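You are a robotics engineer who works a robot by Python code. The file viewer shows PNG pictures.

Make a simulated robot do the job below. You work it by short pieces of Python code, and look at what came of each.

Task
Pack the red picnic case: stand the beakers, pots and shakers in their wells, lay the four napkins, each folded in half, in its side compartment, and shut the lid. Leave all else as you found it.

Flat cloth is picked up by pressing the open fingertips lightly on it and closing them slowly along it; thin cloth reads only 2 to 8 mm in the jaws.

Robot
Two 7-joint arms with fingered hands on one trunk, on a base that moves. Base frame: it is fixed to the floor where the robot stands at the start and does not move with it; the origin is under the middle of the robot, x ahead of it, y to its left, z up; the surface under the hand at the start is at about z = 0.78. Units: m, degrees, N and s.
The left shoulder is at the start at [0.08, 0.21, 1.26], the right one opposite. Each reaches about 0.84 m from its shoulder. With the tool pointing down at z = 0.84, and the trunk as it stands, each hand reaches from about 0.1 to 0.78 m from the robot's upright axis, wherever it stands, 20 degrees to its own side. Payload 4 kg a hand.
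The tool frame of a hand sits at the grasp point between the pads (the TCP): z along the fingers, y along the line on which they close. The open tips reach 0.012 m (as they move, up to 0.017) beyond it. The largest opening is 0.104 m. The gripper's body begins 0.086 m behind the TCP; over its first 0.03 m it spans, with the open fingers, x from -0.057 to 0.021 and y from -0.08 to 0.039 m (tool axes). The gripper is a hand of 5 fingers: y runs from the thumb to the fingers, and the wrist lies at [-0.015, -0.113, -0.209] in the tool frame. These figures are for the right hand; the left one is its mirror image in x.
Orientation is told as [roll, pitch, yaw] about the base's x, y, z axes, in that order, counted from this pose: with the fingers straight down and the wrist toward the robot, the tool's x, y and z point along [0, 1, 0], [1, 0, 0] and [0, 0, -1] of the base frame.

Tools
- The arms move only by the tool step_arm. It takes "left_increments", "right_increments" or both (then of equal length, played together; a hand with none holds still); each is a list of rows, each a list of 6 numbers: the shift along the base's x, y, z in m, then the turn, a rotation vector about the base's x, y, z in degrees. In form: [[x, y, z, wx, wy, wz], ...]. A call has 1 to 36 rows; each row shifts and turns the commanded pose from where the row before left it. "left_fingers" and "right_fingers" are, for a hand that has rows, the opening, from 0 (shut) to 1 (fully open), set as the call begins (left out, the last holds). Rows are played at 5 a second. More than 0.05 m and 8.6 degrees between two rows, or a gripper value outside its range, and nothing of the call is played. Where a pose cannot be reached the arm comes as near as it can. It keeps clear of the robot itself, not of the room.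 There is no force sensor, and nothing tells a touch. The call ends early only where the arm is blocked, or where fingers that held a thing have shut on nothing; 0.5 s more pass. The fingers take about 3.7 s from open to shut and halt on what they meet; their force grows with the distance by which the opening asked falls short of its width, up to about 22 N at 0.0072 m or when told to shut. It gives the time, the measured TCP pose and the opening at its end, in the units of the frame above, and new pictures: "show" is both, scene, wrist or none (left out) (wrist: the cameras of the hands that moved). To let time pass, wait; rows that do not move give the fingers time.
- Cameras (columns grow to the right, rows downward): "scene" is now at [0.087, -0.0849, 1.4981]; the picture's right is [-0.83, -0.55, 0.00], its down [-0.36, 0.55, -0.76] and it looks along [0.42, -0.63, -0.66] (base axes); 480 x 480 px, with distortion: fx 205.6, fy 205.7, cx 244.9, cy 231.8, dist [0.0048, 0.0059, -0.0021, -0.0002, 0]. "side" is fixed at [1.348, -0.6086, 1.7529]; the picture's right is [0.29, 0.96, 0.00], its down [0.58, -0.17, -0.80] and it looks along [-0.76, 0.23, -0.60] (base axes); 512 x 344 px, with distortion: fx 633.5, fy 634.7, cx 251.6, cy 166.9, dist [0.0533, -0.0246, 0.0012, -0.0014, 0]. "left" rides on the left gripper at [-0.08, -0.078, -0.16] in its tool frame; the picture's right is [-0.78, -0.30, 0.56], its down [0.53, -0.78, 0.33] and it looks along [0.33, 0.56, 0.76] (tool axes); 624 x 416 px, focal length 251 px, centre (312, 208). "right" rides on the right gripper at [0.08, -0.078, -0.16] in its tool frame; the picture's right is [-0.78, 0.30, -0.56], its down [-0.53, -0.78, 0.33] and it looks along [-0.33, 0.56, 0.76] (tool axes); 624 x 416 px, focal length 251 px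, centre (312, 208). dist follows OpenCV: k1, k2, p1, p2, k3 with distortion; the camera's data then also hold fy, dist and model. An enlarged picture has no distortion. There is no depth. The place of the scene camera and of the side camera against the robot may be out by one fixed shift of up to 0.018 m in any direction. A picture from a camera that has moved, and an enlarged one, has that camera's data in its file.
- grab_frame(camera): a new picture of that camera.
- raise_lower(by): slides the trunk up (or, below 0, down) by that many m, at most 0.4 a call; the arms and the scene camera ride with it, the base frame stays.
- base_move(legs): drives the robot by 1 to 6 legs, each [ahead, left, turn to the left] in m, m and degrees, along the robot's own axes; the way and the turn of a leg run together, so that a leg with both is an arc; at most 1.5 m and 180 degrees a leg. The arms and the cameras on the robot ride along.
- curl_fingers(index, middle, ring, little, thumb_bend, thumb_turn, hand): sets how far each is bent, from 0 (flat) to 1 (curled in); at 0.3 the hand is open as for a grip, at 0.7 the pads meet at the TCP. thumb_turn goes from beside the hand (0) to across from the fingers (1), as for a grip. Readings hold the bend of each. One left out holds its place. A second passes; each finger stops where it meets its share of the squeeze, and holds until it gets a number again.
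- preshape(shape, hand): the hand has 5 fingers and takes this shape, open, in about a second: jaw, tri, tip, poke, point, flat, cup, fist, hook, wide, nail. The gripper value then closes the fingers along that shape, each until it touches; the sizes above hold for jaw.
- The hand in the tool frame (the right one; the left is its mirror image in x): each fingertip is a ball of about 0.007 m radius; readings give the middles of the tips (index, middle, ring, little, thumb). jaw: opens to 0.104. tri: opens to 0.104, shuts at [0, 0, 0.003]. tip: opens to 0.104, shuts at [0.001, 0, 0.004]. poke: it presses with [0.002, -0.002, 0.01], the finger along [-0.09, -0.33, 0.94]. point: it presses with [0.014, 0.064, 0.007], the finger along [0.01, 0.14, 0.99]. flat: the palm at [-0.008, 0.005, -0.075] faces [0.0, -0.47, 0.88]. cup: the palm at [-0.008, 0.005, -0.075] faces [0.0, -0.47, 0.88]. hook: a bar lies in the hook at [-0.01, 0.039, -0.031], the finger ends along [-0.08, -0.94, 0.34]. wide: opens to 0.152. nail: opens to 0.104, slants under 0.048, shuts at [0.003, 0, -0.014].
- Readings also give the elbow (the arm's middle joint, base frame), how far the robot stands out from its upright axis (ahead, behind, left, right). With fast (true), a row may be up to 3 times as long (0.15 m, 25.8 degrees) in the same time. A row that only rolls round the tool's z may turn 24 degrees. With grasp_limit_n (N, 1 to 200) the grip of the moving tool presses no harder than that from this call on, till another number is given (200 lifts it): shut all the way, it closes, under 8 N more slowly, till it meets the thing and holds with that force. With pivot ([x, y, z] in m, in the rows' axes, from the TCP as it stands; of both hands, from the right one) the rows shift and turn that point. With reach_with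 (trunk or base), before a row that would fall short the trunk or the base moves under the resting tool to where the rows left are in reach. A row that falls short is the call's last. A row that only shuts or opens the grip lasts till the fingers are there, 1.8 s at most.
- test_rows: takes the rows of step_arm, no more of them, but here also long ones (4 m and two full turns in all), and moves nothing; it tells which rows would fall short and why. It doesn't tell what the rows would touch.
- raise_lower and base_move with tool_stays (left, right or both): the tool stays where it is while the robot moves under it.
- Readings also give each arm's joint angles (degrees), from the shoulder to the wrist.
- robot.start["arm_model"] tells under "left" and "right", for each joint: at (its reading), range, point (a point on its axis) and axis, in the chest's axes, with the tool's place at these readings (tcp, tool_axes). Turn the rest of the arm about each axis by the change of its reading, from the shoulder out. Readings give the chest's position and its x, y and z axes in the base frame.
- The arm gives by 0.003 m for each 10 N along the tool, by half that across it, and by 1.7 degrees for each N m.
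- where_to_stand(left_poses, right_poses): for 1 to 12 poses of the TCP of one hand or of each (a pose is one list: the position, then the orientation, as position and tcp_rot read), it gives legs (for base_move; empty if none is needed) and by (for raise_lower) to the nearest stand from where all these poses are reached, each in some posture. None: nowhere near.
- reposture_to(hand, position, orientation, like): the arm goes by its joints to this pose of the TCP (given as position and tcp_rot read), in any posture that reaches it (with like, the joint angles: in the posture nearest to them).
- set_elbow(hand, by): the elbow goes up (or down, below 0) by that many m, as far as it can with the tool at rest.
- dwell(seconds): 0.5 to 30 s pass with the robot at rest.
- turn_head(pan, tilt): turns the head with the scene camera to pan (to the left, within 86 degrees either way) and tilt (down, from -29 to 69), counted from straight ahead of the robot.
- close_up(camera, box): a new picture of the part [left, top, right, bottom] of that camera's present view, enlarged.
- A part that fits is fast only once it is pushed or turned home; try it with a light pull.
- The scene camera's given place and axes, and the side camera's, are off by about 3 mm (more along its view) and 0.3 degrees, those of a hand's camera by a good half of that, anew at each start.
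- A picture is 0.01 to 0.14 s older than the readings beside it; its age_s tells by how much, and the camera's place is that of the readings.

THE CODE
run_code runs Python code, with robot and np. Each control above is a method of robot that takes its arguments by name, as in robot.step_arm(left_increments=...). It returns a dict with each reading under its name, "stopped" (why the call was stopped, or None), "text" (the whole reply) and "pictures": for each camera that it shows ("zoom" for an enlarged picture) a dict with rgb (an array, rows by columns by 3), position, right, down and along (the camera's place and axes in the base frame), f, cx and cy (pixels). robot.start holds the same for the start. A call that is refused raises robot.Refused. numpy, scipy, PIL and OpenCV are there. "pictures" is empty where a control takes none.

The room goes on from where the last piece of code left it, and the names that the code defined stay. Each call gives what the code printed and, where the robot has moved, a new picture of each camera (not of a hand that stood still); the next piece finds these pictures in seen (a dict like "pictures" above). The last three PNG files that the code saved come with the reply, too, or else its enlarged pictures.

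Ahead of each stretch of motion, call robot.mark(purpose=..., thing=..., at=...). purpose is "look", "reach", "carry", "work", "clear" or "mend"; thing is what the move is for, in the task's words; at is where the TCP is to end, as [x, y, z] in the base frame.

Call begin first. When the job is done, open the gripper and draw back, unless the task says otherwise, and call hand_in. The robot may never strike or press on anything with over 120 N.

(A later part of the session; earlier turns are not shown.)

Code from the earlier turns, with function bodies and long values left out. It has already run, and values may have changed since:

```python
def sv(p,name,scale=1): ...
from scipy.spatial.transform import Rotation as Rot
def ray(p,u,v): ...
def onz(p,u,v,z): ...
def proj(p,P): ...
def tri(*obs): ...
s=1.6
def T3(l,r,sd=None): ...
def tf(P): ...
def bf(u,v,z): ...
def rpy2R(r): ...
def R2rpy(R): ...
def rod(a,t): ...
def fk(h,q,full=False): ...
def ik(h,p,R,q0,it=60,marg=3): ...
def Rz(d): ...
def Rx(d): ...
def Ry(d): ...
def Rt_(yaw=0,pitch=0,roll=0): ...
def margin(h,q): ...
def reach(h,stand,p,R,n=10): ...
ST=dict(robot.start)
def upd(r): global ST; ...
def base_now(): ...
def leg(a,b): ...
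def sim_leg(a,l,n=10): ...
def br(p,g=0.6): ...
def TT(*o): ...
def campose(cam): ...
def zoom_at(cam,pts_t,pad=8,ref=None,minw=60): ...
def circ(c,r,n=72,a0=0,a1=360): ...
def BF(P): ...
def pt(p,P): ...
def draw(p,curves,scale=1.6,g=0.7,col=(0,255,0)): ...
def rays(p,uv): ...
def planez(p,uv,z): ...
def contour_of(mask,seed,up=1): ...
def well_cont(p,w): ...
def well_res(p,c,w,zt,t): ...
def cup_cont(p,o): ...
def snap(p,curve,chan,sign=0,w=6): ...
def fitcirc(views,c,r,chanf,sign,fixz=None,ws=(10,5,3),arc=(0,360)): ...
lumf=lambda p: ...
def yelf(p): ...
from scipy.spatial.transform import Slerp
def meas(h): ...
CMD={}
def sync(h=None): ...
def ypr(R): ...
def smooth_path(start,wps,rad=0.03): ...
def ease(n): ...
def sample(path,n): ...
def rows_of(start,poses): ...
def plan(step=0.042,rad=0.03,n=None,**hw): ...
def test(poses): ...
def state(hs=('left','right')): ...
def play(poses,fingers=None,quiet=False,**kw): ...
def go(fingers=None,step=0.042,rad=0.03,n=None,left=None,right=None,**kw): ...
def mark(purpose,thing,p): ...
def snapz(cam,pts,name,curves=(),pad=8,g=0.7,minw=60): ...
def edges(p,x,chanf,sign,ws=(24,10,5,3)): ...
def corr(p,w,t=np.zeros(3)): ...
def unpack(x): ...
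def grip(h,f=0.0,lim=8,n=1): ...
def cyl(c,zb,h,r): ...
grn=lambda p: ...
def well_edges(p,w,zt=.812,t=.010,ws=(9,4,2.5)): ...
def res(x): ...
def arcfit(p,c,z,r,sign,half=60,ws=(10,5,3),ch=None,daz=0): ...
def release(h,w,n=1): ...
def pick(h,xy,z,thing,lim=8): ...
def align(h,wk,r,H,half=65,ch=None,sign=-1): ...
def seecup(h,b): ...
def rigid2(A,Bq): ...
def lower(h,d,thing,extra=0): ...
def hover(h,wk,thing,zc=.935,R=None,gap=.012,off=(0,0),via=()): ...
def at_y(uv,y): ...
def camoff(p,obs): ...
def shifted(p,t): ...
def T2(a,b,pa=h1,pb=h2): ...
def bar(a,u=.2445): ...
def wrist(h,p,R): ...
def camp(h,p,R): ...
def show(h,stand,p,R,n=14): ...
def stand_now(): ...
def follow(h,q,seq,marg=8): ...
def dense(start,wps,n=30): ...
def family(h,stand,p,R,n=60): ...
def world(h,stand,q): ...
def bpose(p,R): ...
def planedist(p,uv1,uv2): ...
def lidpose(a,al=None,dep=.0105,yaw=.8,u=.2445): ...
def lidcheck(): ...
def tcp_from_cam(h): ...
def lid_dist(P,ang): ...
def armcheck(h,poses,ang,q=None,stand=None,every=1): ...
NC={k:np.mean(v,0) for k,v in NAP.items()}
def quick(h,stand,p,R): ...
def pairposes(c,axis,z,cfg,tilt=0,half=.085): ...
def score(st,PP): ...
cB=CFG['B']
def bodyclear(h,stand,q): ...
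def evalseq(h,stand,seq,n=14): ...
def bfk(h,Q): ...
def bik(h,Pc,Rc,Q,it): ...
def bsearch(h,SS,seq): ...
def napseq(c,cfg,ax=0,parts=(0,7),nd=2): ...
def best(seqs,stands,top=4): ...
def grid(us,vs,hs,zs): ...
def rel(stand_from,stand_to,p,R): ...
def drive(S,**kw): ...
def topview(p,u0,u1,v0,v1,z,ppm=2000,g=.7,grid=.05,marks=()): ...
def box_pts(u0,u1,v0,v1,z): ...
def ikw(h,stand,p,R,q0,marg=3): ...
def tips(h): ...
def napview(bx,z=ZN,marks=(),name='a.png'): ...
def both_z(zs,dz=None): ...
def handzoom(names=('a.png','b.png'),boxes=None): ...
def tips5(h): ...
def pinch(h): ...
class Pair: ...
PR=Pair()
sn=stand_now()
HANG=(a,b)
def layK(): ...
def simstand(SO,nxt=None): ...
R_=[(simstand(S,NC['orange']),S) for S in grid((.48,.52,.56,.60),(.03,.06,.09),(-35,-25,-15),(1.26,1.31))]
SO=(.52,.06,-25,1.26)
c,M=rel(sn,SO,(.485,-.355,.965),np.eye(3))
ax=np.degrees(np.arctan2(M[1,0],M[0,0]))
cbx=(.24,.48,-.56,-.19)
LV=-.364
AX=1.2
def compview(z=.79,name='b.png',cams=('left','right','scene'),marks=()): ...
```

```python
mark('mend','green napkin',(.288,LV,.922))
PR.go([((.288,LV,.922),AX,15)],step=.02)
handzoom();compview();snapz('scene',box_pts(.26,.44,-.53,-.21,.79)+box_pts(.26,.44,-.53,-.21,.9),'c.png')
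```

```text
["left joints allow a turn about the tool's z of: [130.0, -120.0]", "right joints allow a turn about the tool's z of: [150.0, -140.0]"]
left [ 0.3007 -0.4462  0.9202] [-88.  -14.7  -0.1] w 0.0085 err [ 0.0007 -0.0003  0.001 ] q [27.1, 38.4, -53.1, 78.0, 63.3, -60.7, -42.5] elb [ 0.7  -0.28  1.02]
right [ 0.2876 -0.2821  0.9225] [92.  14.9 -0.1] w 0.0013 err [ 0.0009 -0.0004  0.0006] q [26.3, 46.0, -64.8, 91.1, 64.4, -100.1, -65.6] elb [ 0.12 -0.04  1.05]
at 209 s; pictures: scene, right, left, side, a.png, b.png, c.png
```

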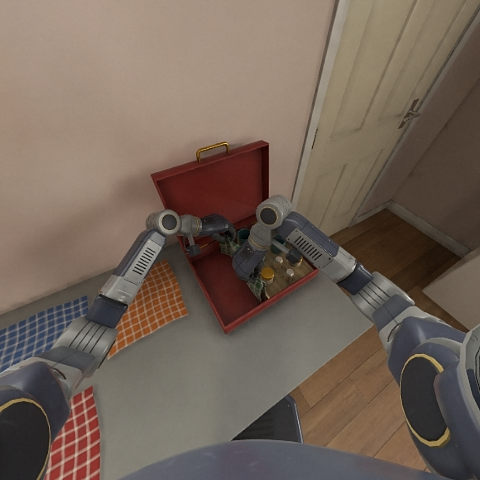

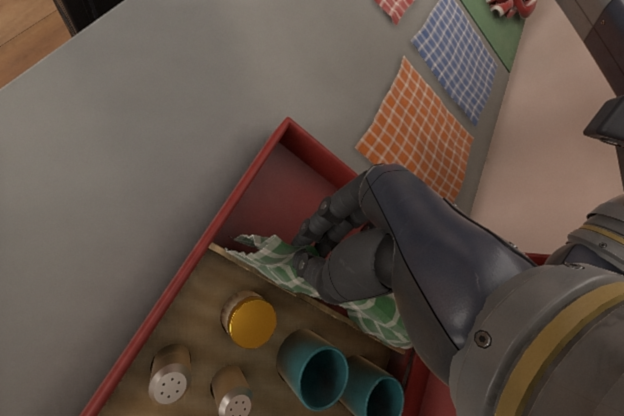

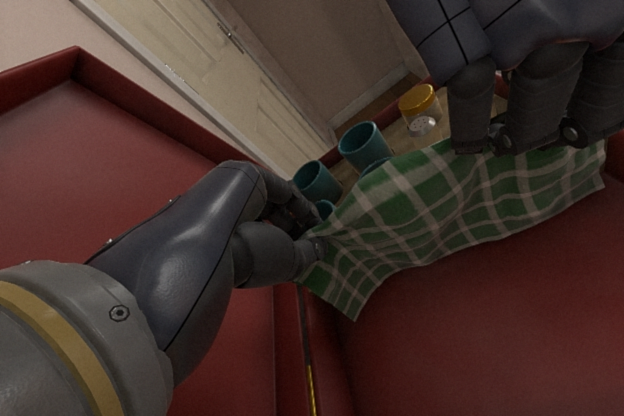

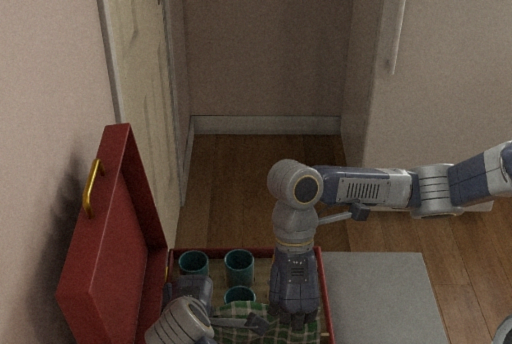

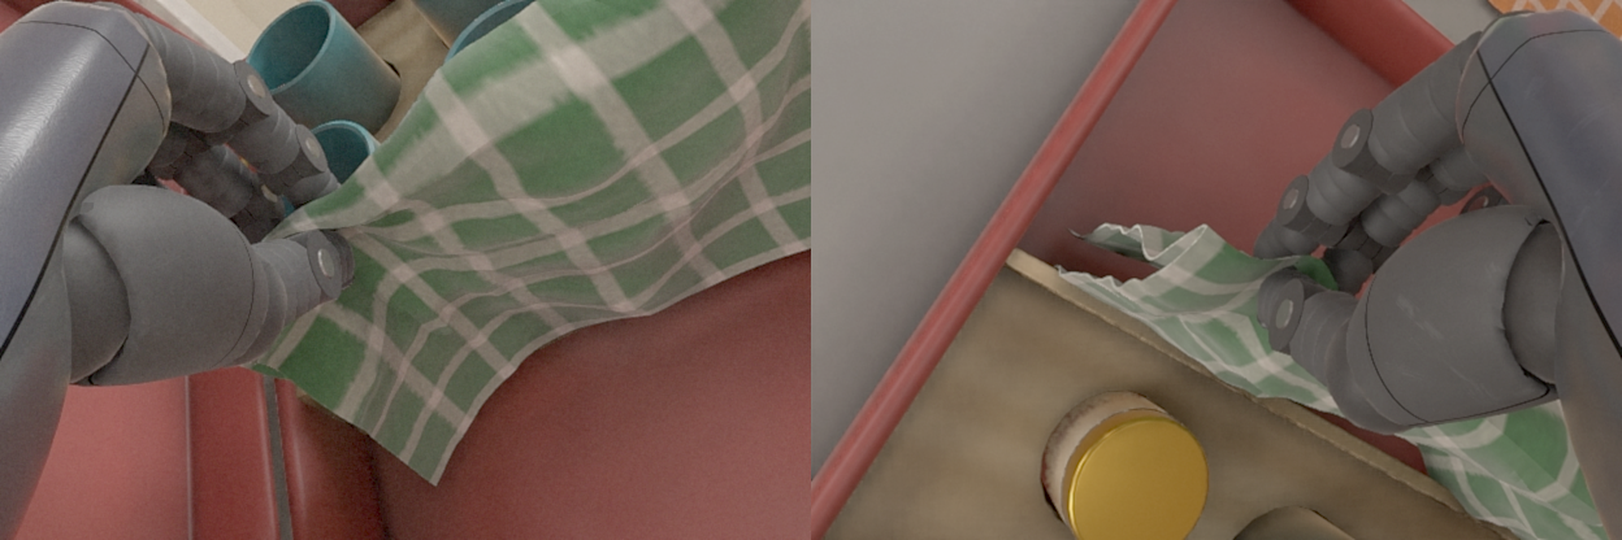

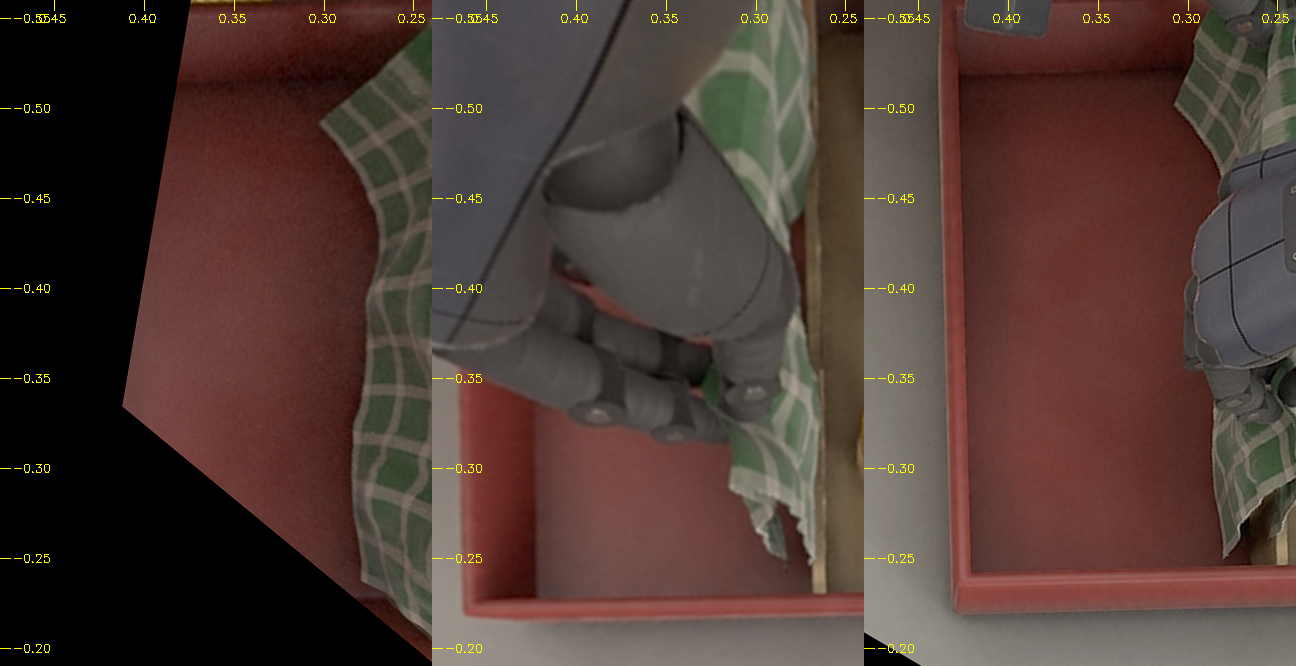

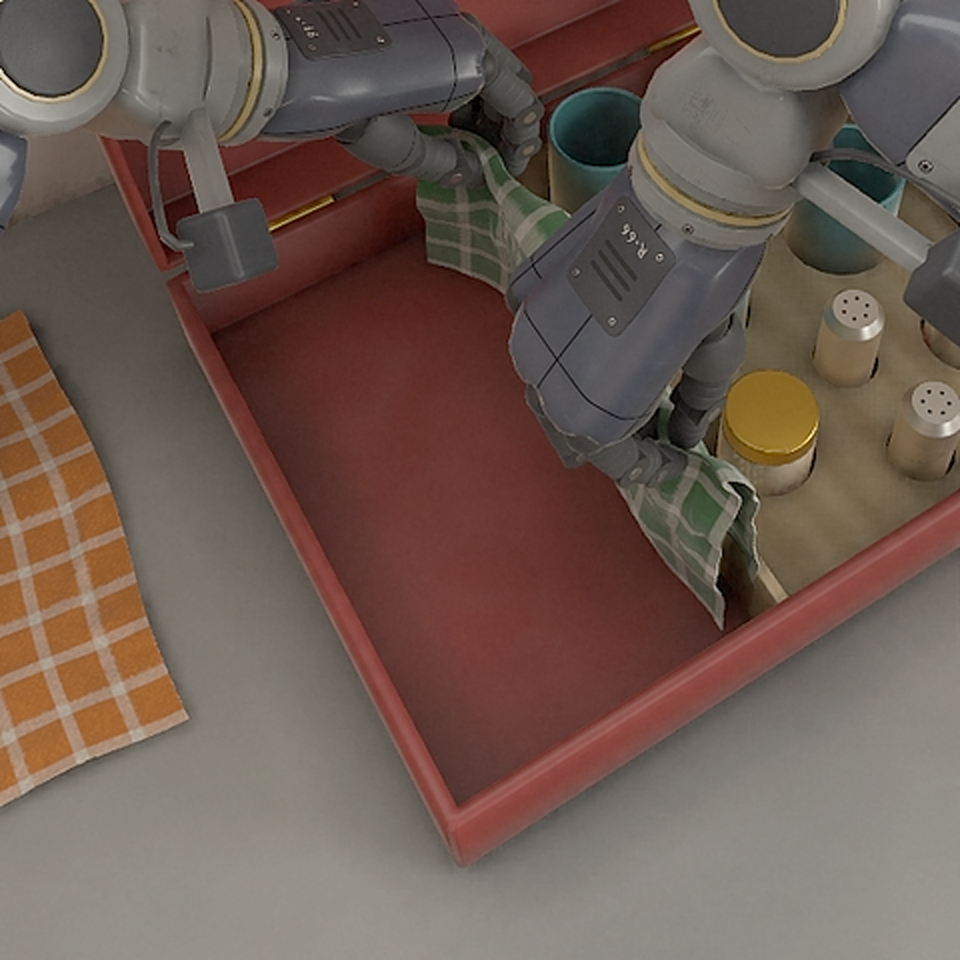

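```python
mark('carry','green napkin',(.39,LV,.842))
PR.go([((.312,LV,.910),AX,18),((.345,LV,.888),AX,22),((.372,LV,.864),AX,25),((.390,LV,.842),AX,25)],step=.016,rad=.015)
handzoom();compview();snapz('scene',box_pts(.26,.44,-.53,-.21,.79)+box_pts(.26,.44,-.53,-.21,.9),'c.png')
```

```text
["left joints allow a turn about the tool's z of: [130.0, -120.0]", "right joints allow a turn about the tool's z of: [140.0, -140.0]"]
left [ 0.4029 -0.4456  0.838 ] [-87.7 -24.9  -0.6] w 0.0085 err [0.0016 0.0003 0.0005] q [48.2, 20.6, -50.5, 74.0, 75.8, -65.4, -78.5] elb [ 0.73 -0.18  0.98]
right [ 0.3902 -0.2818  0.8421] [92.1 24.8  0.4] w 0.0013 err [ 0.0015 -0.0001  0.0003] q [7.5, 42.2, -73.6, 83.4, 50.0, -88.4, -50.8] elb [ 0.17 -0.08  1.03]
at 212 s; pictures: scene, right, left, side, a.png, b.png, c.png
```

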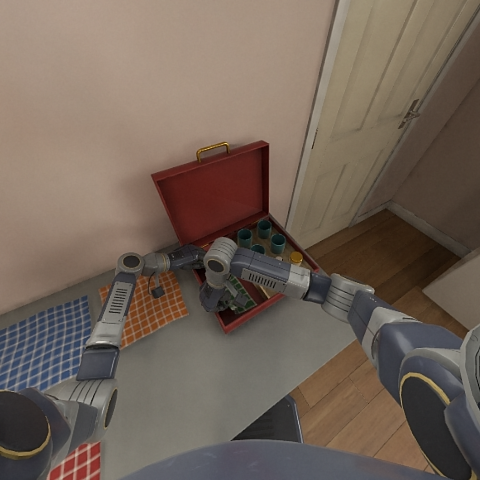

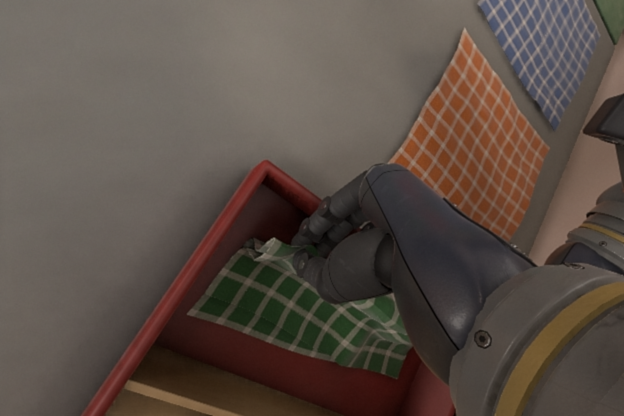

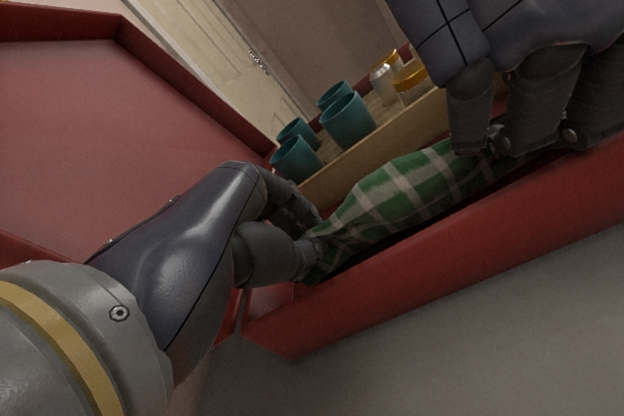

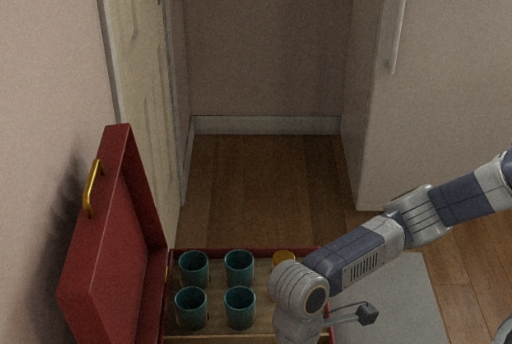

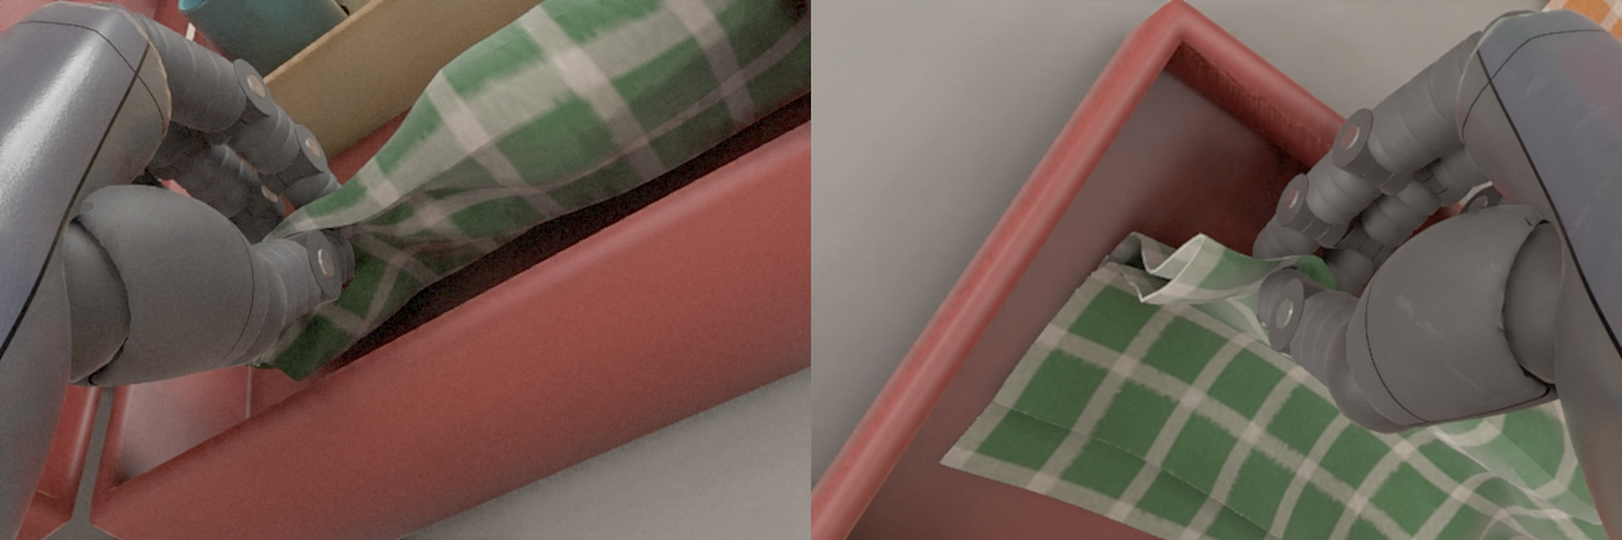

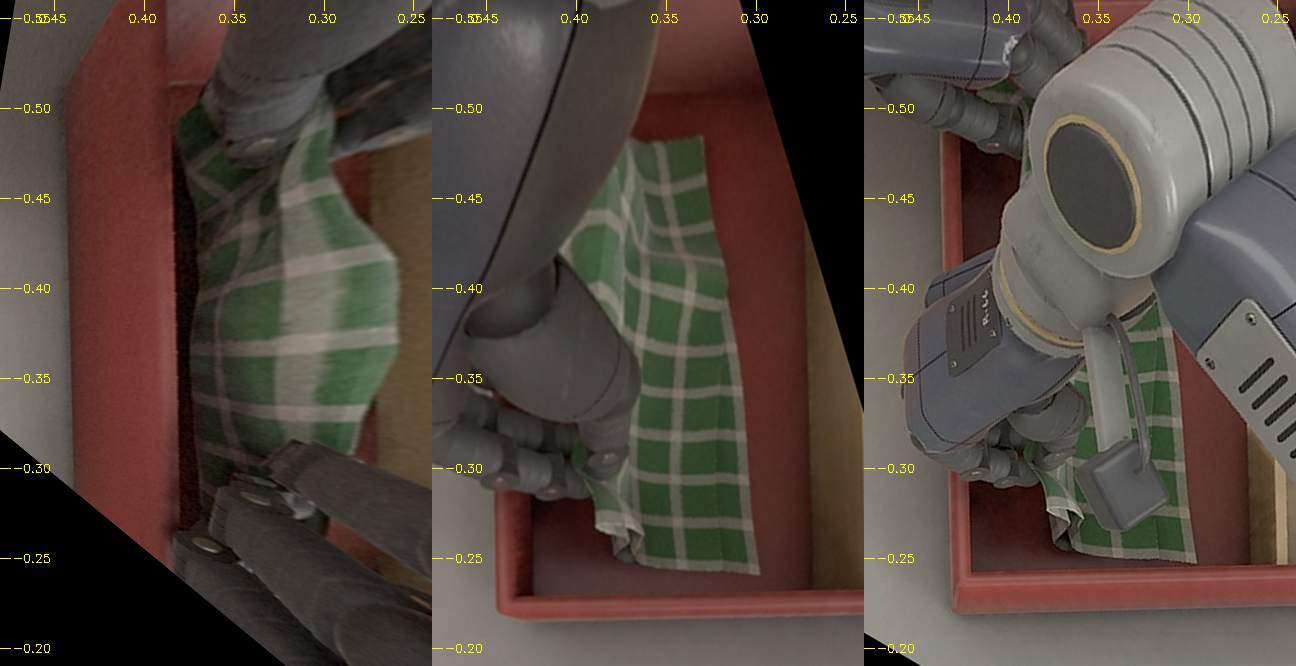

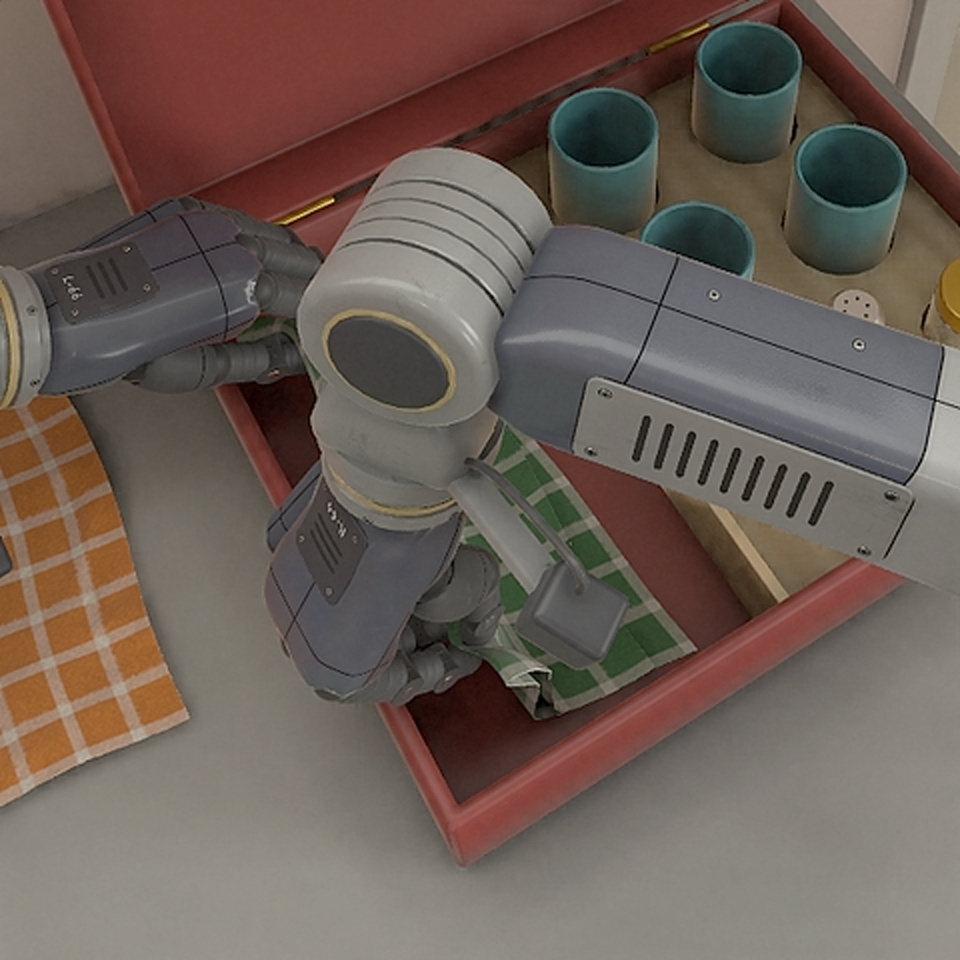

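```python
def hands_at(pair,L,R_,tilt,ax=AX,v=None):
    """poses for given (u,z) of the left and right pinch"""
    v=LV if v is None else v;out={}
    for h,(u,z) in (('left',L),('right',R_)): out[h]=pair.at((u,v,z),ax,tilt)[h]
    return out
def through(K,ns,start=None):
    """key poses for both hands -> rows, ns rows per stretch"""
    out={}
    for h in ('left','right'):
        seq=[];a=CMD[h] if start is None else start[h]
        for k,n in zip(K,ns):
            b=k[h];sl=Slerp([0,1],Rot.from_matrix([a[1],b[1]]))
            seq+=[(a[0]+(b[0]-a[0])*f,sl(f).as_matrix()) for f in np.arange(1,n+1)/n];a=b
        out[h]=seq
    return out
mark('mend','green napkin',(.368,LV,.832))
K=[hands_at(PR,(.36,.875),(.36,.885),25),hands_at(PR,(.315,.908),(.315,.922),22),hands_at(PR,(.279,.908),(.286,.922),22),hands_at(PR,(.278,.903),(.285,.918),22)]
pl=through(K,[2,2,2,2]);print(test(pl).split('\n')[0]);play(pl)
handzoom();compview()
```

```text
every row is in reach
["left joints allow a turn about the tool's z of: [130.0, -110.0]", "right joints allow a turn about the tool's z of: [150.0, -140.0]"]
left [ 0.2903 -0.4459  0.8997] [-88.  -22.1  -0.2] w 0.0085 err [ 0.0007 -0.      0.0007] q [28.2, 33.7, -52.5, 74.4, 70.7, -53.6, -54.1] elb [ 0.7  -0.26  1.  ]
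right [ 0.2846 -0.2819  0.9186] [92.  21.9  0.3] w 0.0013 err [ 0.0009 -0.0001  0.0008] q [24.2, 47.8, -68.1, 91.9, 59.9, -100.7, -61.5] elb [ 0.12 -0.05  1.05]
at 214 s; pictures: scene, right, left, side, a.png, b.png
```

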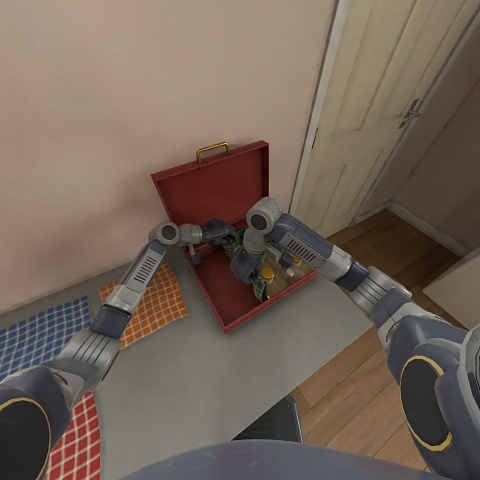

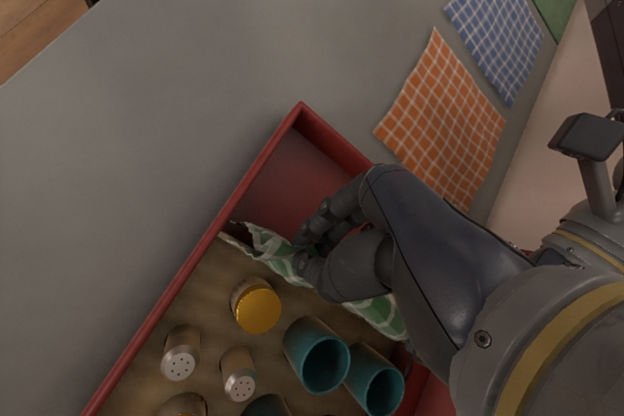

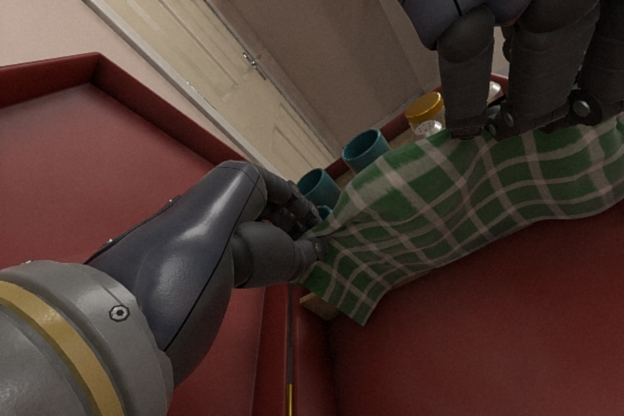

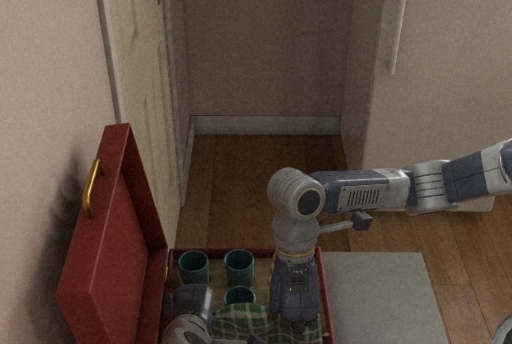

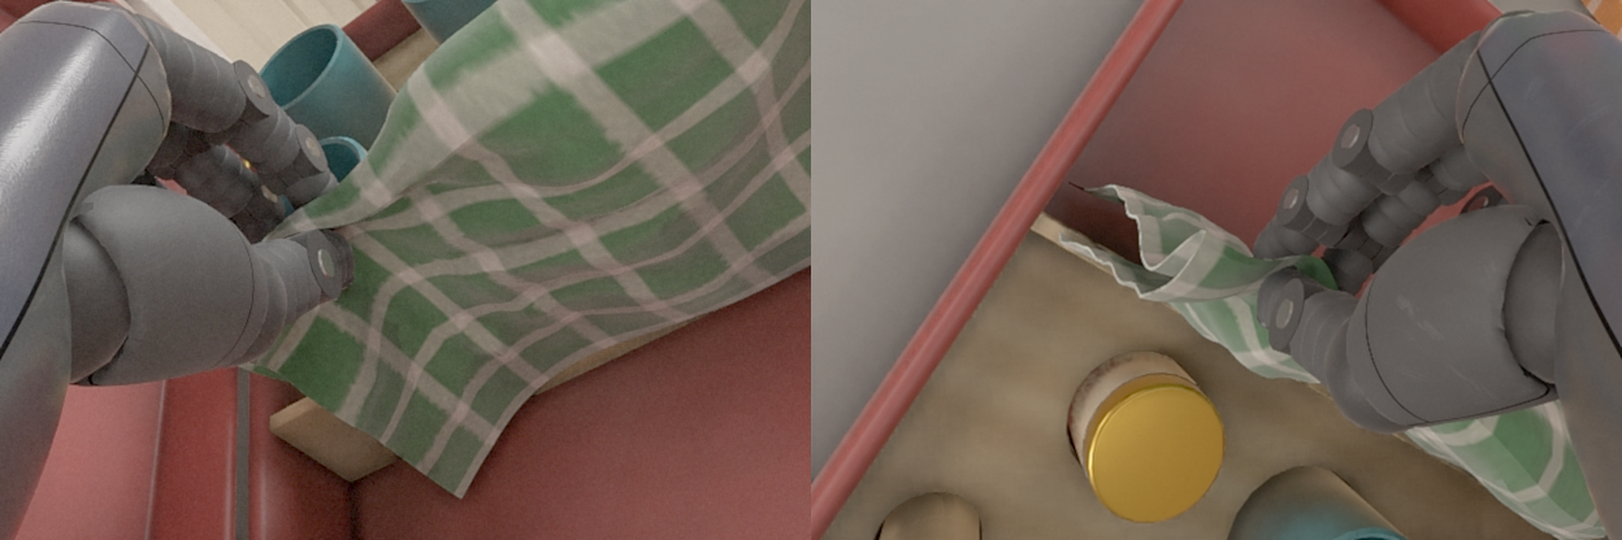

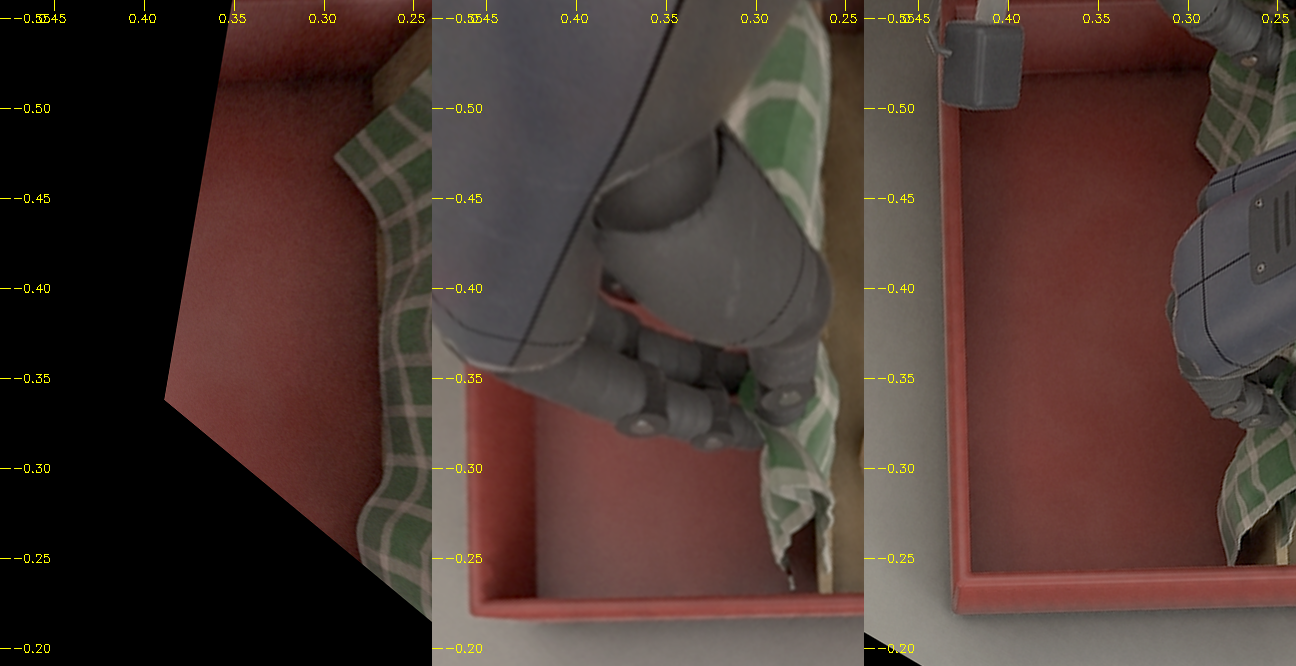

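```python
mark('carry','green napkin',(.368,LV,.832))
K=[hands_at(PR,(.297,.884),(.306,.902),22),hands_at(PR,(.319,.861),(.331,.877),24),hands_at(PR,(.343,.840),(.357,.851),25),hands_at(PR,(.361,.827),(.375,.836),25)]
pl=through(K,[2,2,2,2]);play(pl)
handzoom();compview();snapz('scene',box_pts(.26,.44,-.53,-.21,.79)+box_pts(.26,.44,-.53,-.21,.9),'c.png')
```

```text
["left joints allow a turn about the tool's z of: [120.0, -100.0]", "right joints allow a turn about the tool's z of: [150.0, -120.0]"]
left [ 0.3736 -0.4451  0.8235] [-87.8 -24.8  -0.4] w 0.0085 err [0.0012 0.0008 0.001 ] q [41.7, 21.8, -49.7, 69.8, 77.0, -59.9, -78.9] elb [ 0.72 -0.19  0.98]
right [ 0.3754 -0.2816  0.8363] [91.9 24.8  0.2] w 0.0013 err [0.0017 0.0002 0.0005] q [10.6, 41.8, -74.9, 83.7, 50.0, -87.9, -52.9] elb [ 0.17 -0.07  1.03]
at 216 s; pictures: scene, right, left, side, a.png, b.png, c.png
```

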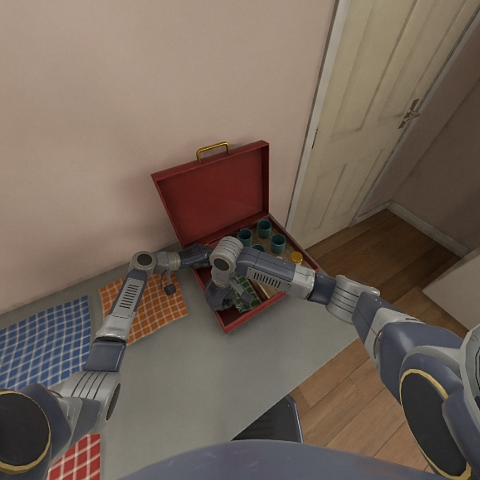

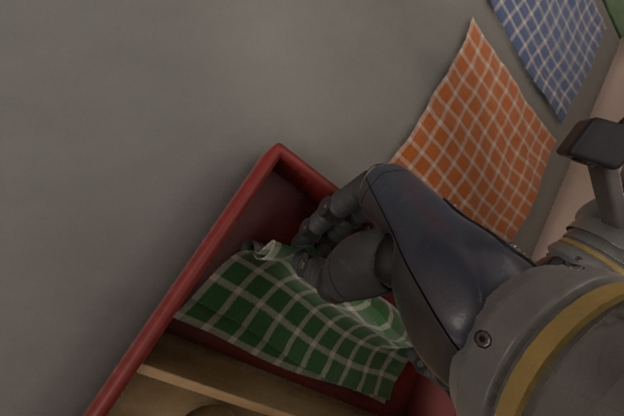

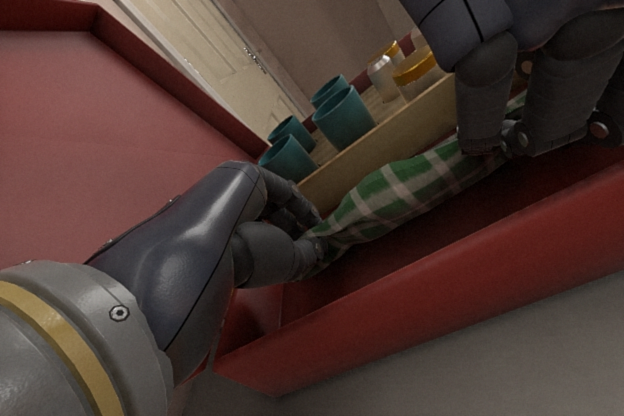

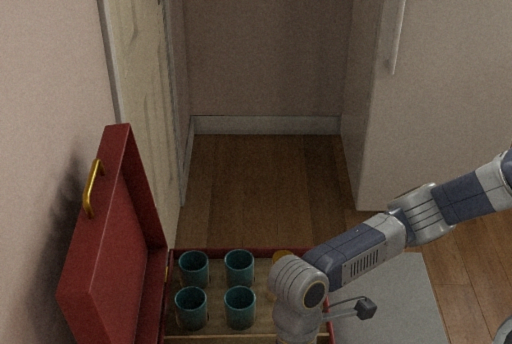

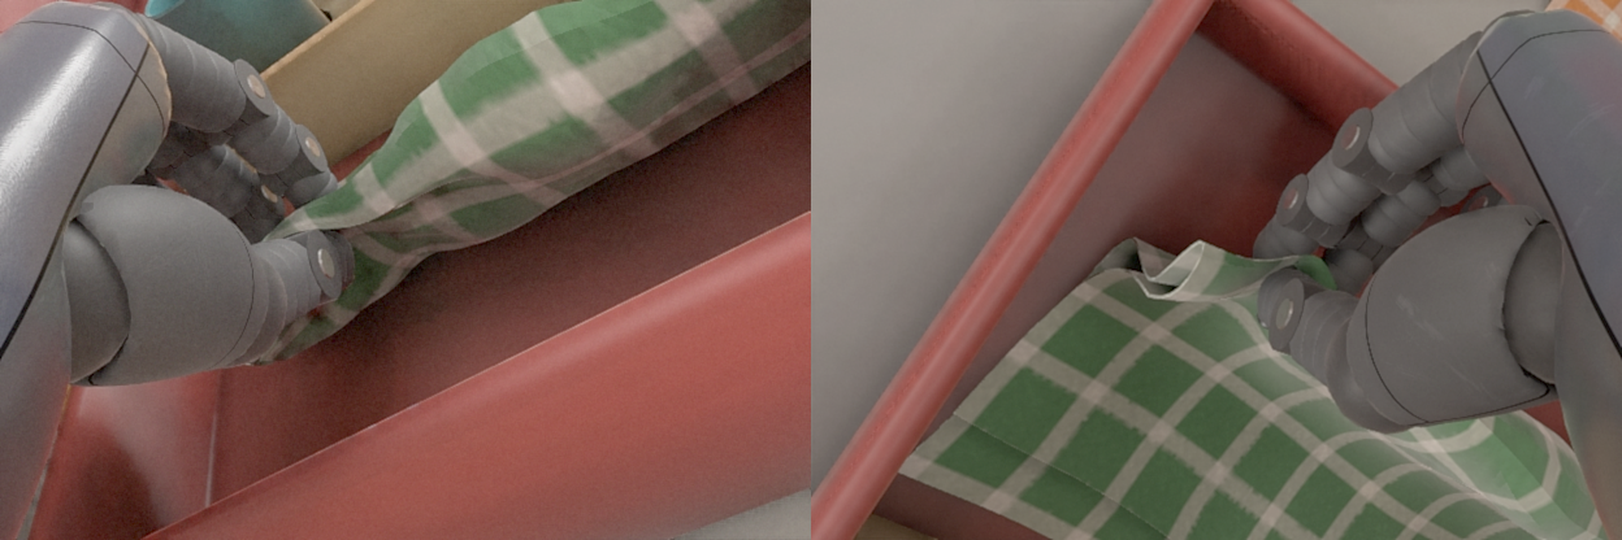

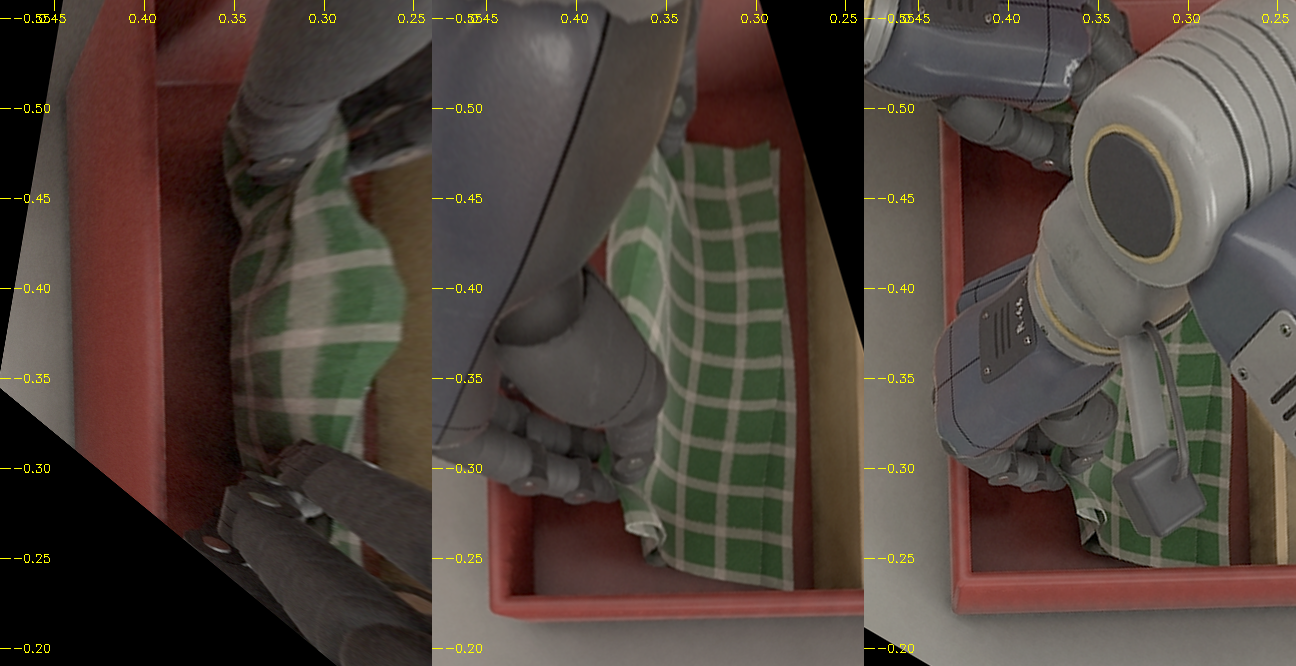

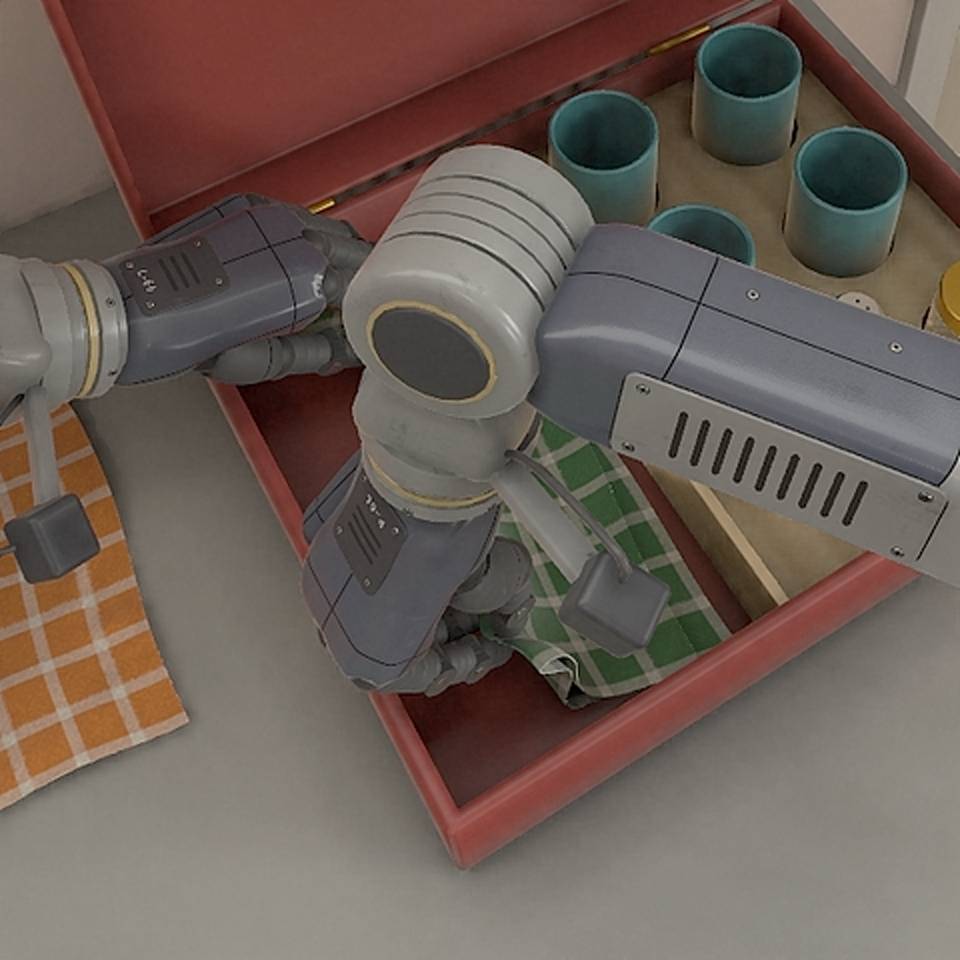

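```python
state()
print(tips5('left').round(3));print(tips5('right').round(3))
a=campose('left');b=campose('right')
sv(np.vstack([br(a,.7),br(b,.7)]),'a.png')
compview()
pts=box_pts(.24,.46,-.55,-.19,.79)+box_pts(.24,.46,-.55,-.19,.90)
sv(br(zoom_at('side',pts),.7),'c.png')
```

```text
left [ 0.3736 -0.4451  0.8235] [-87.8 -24.8  -0.4] w 0.0085 err [0.0012 0.0008 0.001 ] q [41.7, 21.8, -49.7, 69.8, 77.0, -59.9, -78.9] elb [ 0.72 -0.19  0.98]
right [ 0.3754 -0.2816  0.8363] [91.9 24.8  0.2] w 0.0013 err [0.0017 0.0002 0.0005] q [10.6, 41.8, -74.9, 83.7, 50.0, -87.9, -52.9] elb [ 0.17 -0.07  1.03]
[[ 0.353 -0.439  0.83 ]
 [ 0.359 -0.458  0.827]
 [ 0.362 -0.474  0.829]
 [ 0.365 -0.488  0.841]
 [ 0.368 -0.445  0.827]]
[[ 0.38  -0.275  0.83 ]
 [ 0.378 -0.293  0.832]
 [ 0.376 -0.309  0.837]
 [ 0.383 -0.324  0.847]
 [ 0.37  -0.281  0.837]]
at 216 s; pictures: a.png, b.png, c.png
```

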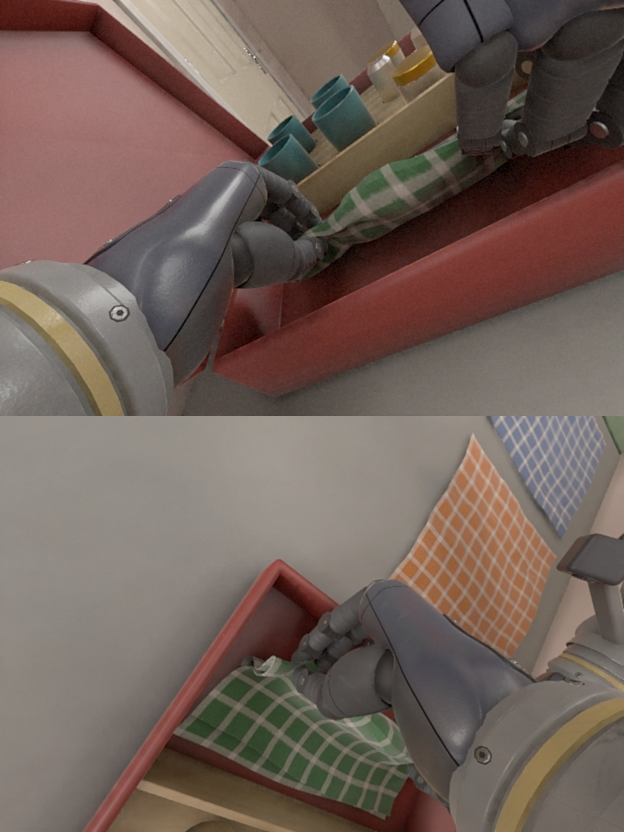

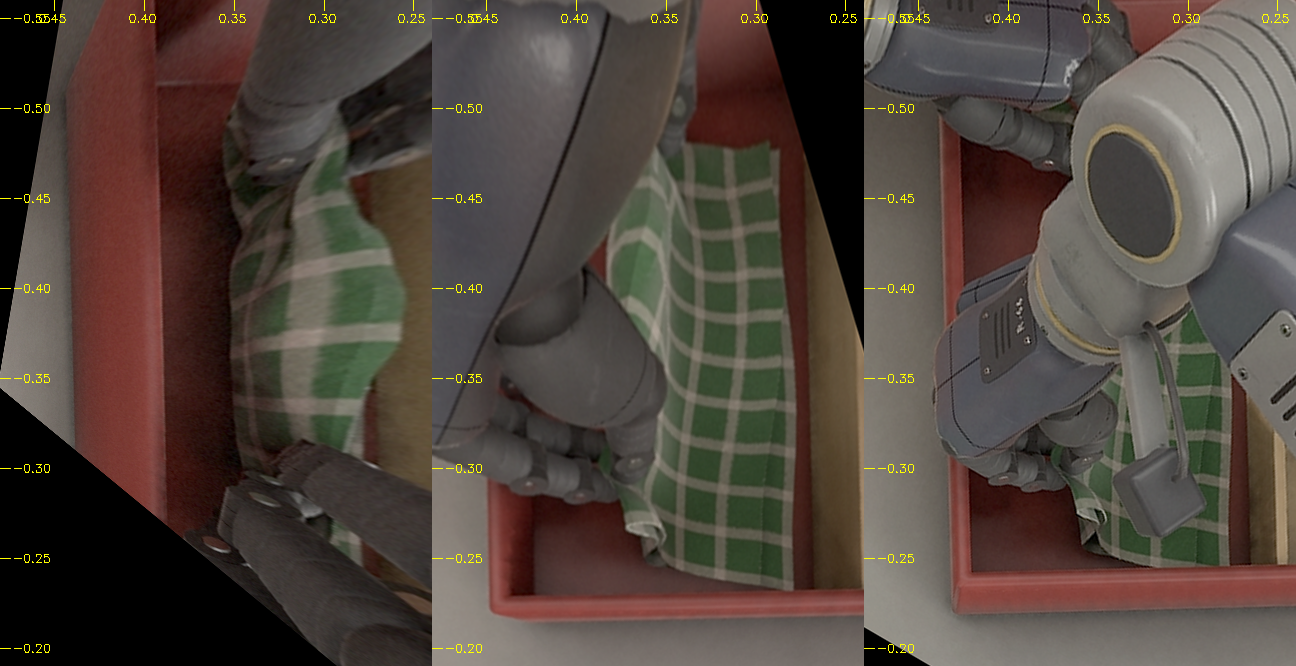

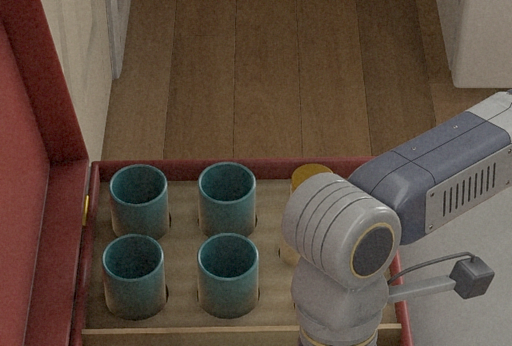

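```python
mark('clear','green napkin',(0.42,-0.28,0.92))
play({h:[CMD[h]] for h in ('left','right')},fingers={'left':0.03/0.104,'right':0.03/0.104})
print(tips5('left').round(3));print(tips5('right').round(3))
d=[(0.008,0.006),(0.016,0.016),(0.024,0.032),(0.034,0.055),(0.046,0.078),(0.054,0.090)]
play({h:[(CMD[h][0]+[a,0,b],CMD[h][1]) for a,b in d] for h in ('left','right')})
a=campose('left');b=campose('right')
sv(np.vstack([br(a,.7),br(b,.7)]),'a.png')
compview()
```

```text
["left joints allow a turn about the tool's z of: [120.0, -100.0]", "right joints allow a turn about the tool's z of: [150.0, -120.0]"]
left [ 0.3726 -0.4453  0.8228] [-87.8 -24.7  -0.4] w 0.0295 err [0.0002 0.0006 0.0003] q [41.6, 21.8, -49.7, 69.7, 77.0, -59.8, -79.0] elb [ 0.72 -0.19  0.98]
right [ 0.371 -0.284  0.838] [91.4 24.5 -0.1] w 0.0323 err [-0.0027 -0.0022  0.0022] q [11.2, 41.8, -74.5, 83.8, 50.1, -87.9, -53.2] elb [ 0.16 -0.07  1.03]
[[ 0.351 -0.44   0.829]
 [ 0.351 -0.457  0.828]
 [ 0.352 -0.475  0.831]
 [ 0.356 -0.489  0.844]
 [ 0.392 -0.444  0.811]]
[[ 0.389 -0.277  0.825]
 [ 0.393 -0.296  0.823]
 [ 0.393 -0.312  0.83 ]
 [ 0.399 -0.326  0.839]
 [ 0.348 -0.284  0.845]]
["left joints allow a turn about the tool's z of: [140.0, -100.0]", "right joints allow a turn about the tool's z of: [190.0, -120.0]"]
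left [ 0.4272 -0.4451  0.9126] [-87.8 -24.8  -0.4] w 0.0295 err [0.0009 0.0008 0.0001] q [52.7, 22.5, -49.0, 86.8, 73.4, -74.6, -67.3] elb [ 0.74 -0.19  0.98]
right [ 0.4287 -0.2807  0.9261] [92.2 24.9  0.3] w 0.0315 err [0.001  0.001  0.0003] q [-1.8, 50.6, -66.4, 88.6, 56.0, -98.1, -40.2] elb [ 0.19 -0.12  1.06]
at 221 s; pictures: scene, right, left, side, a.png, b.png
```

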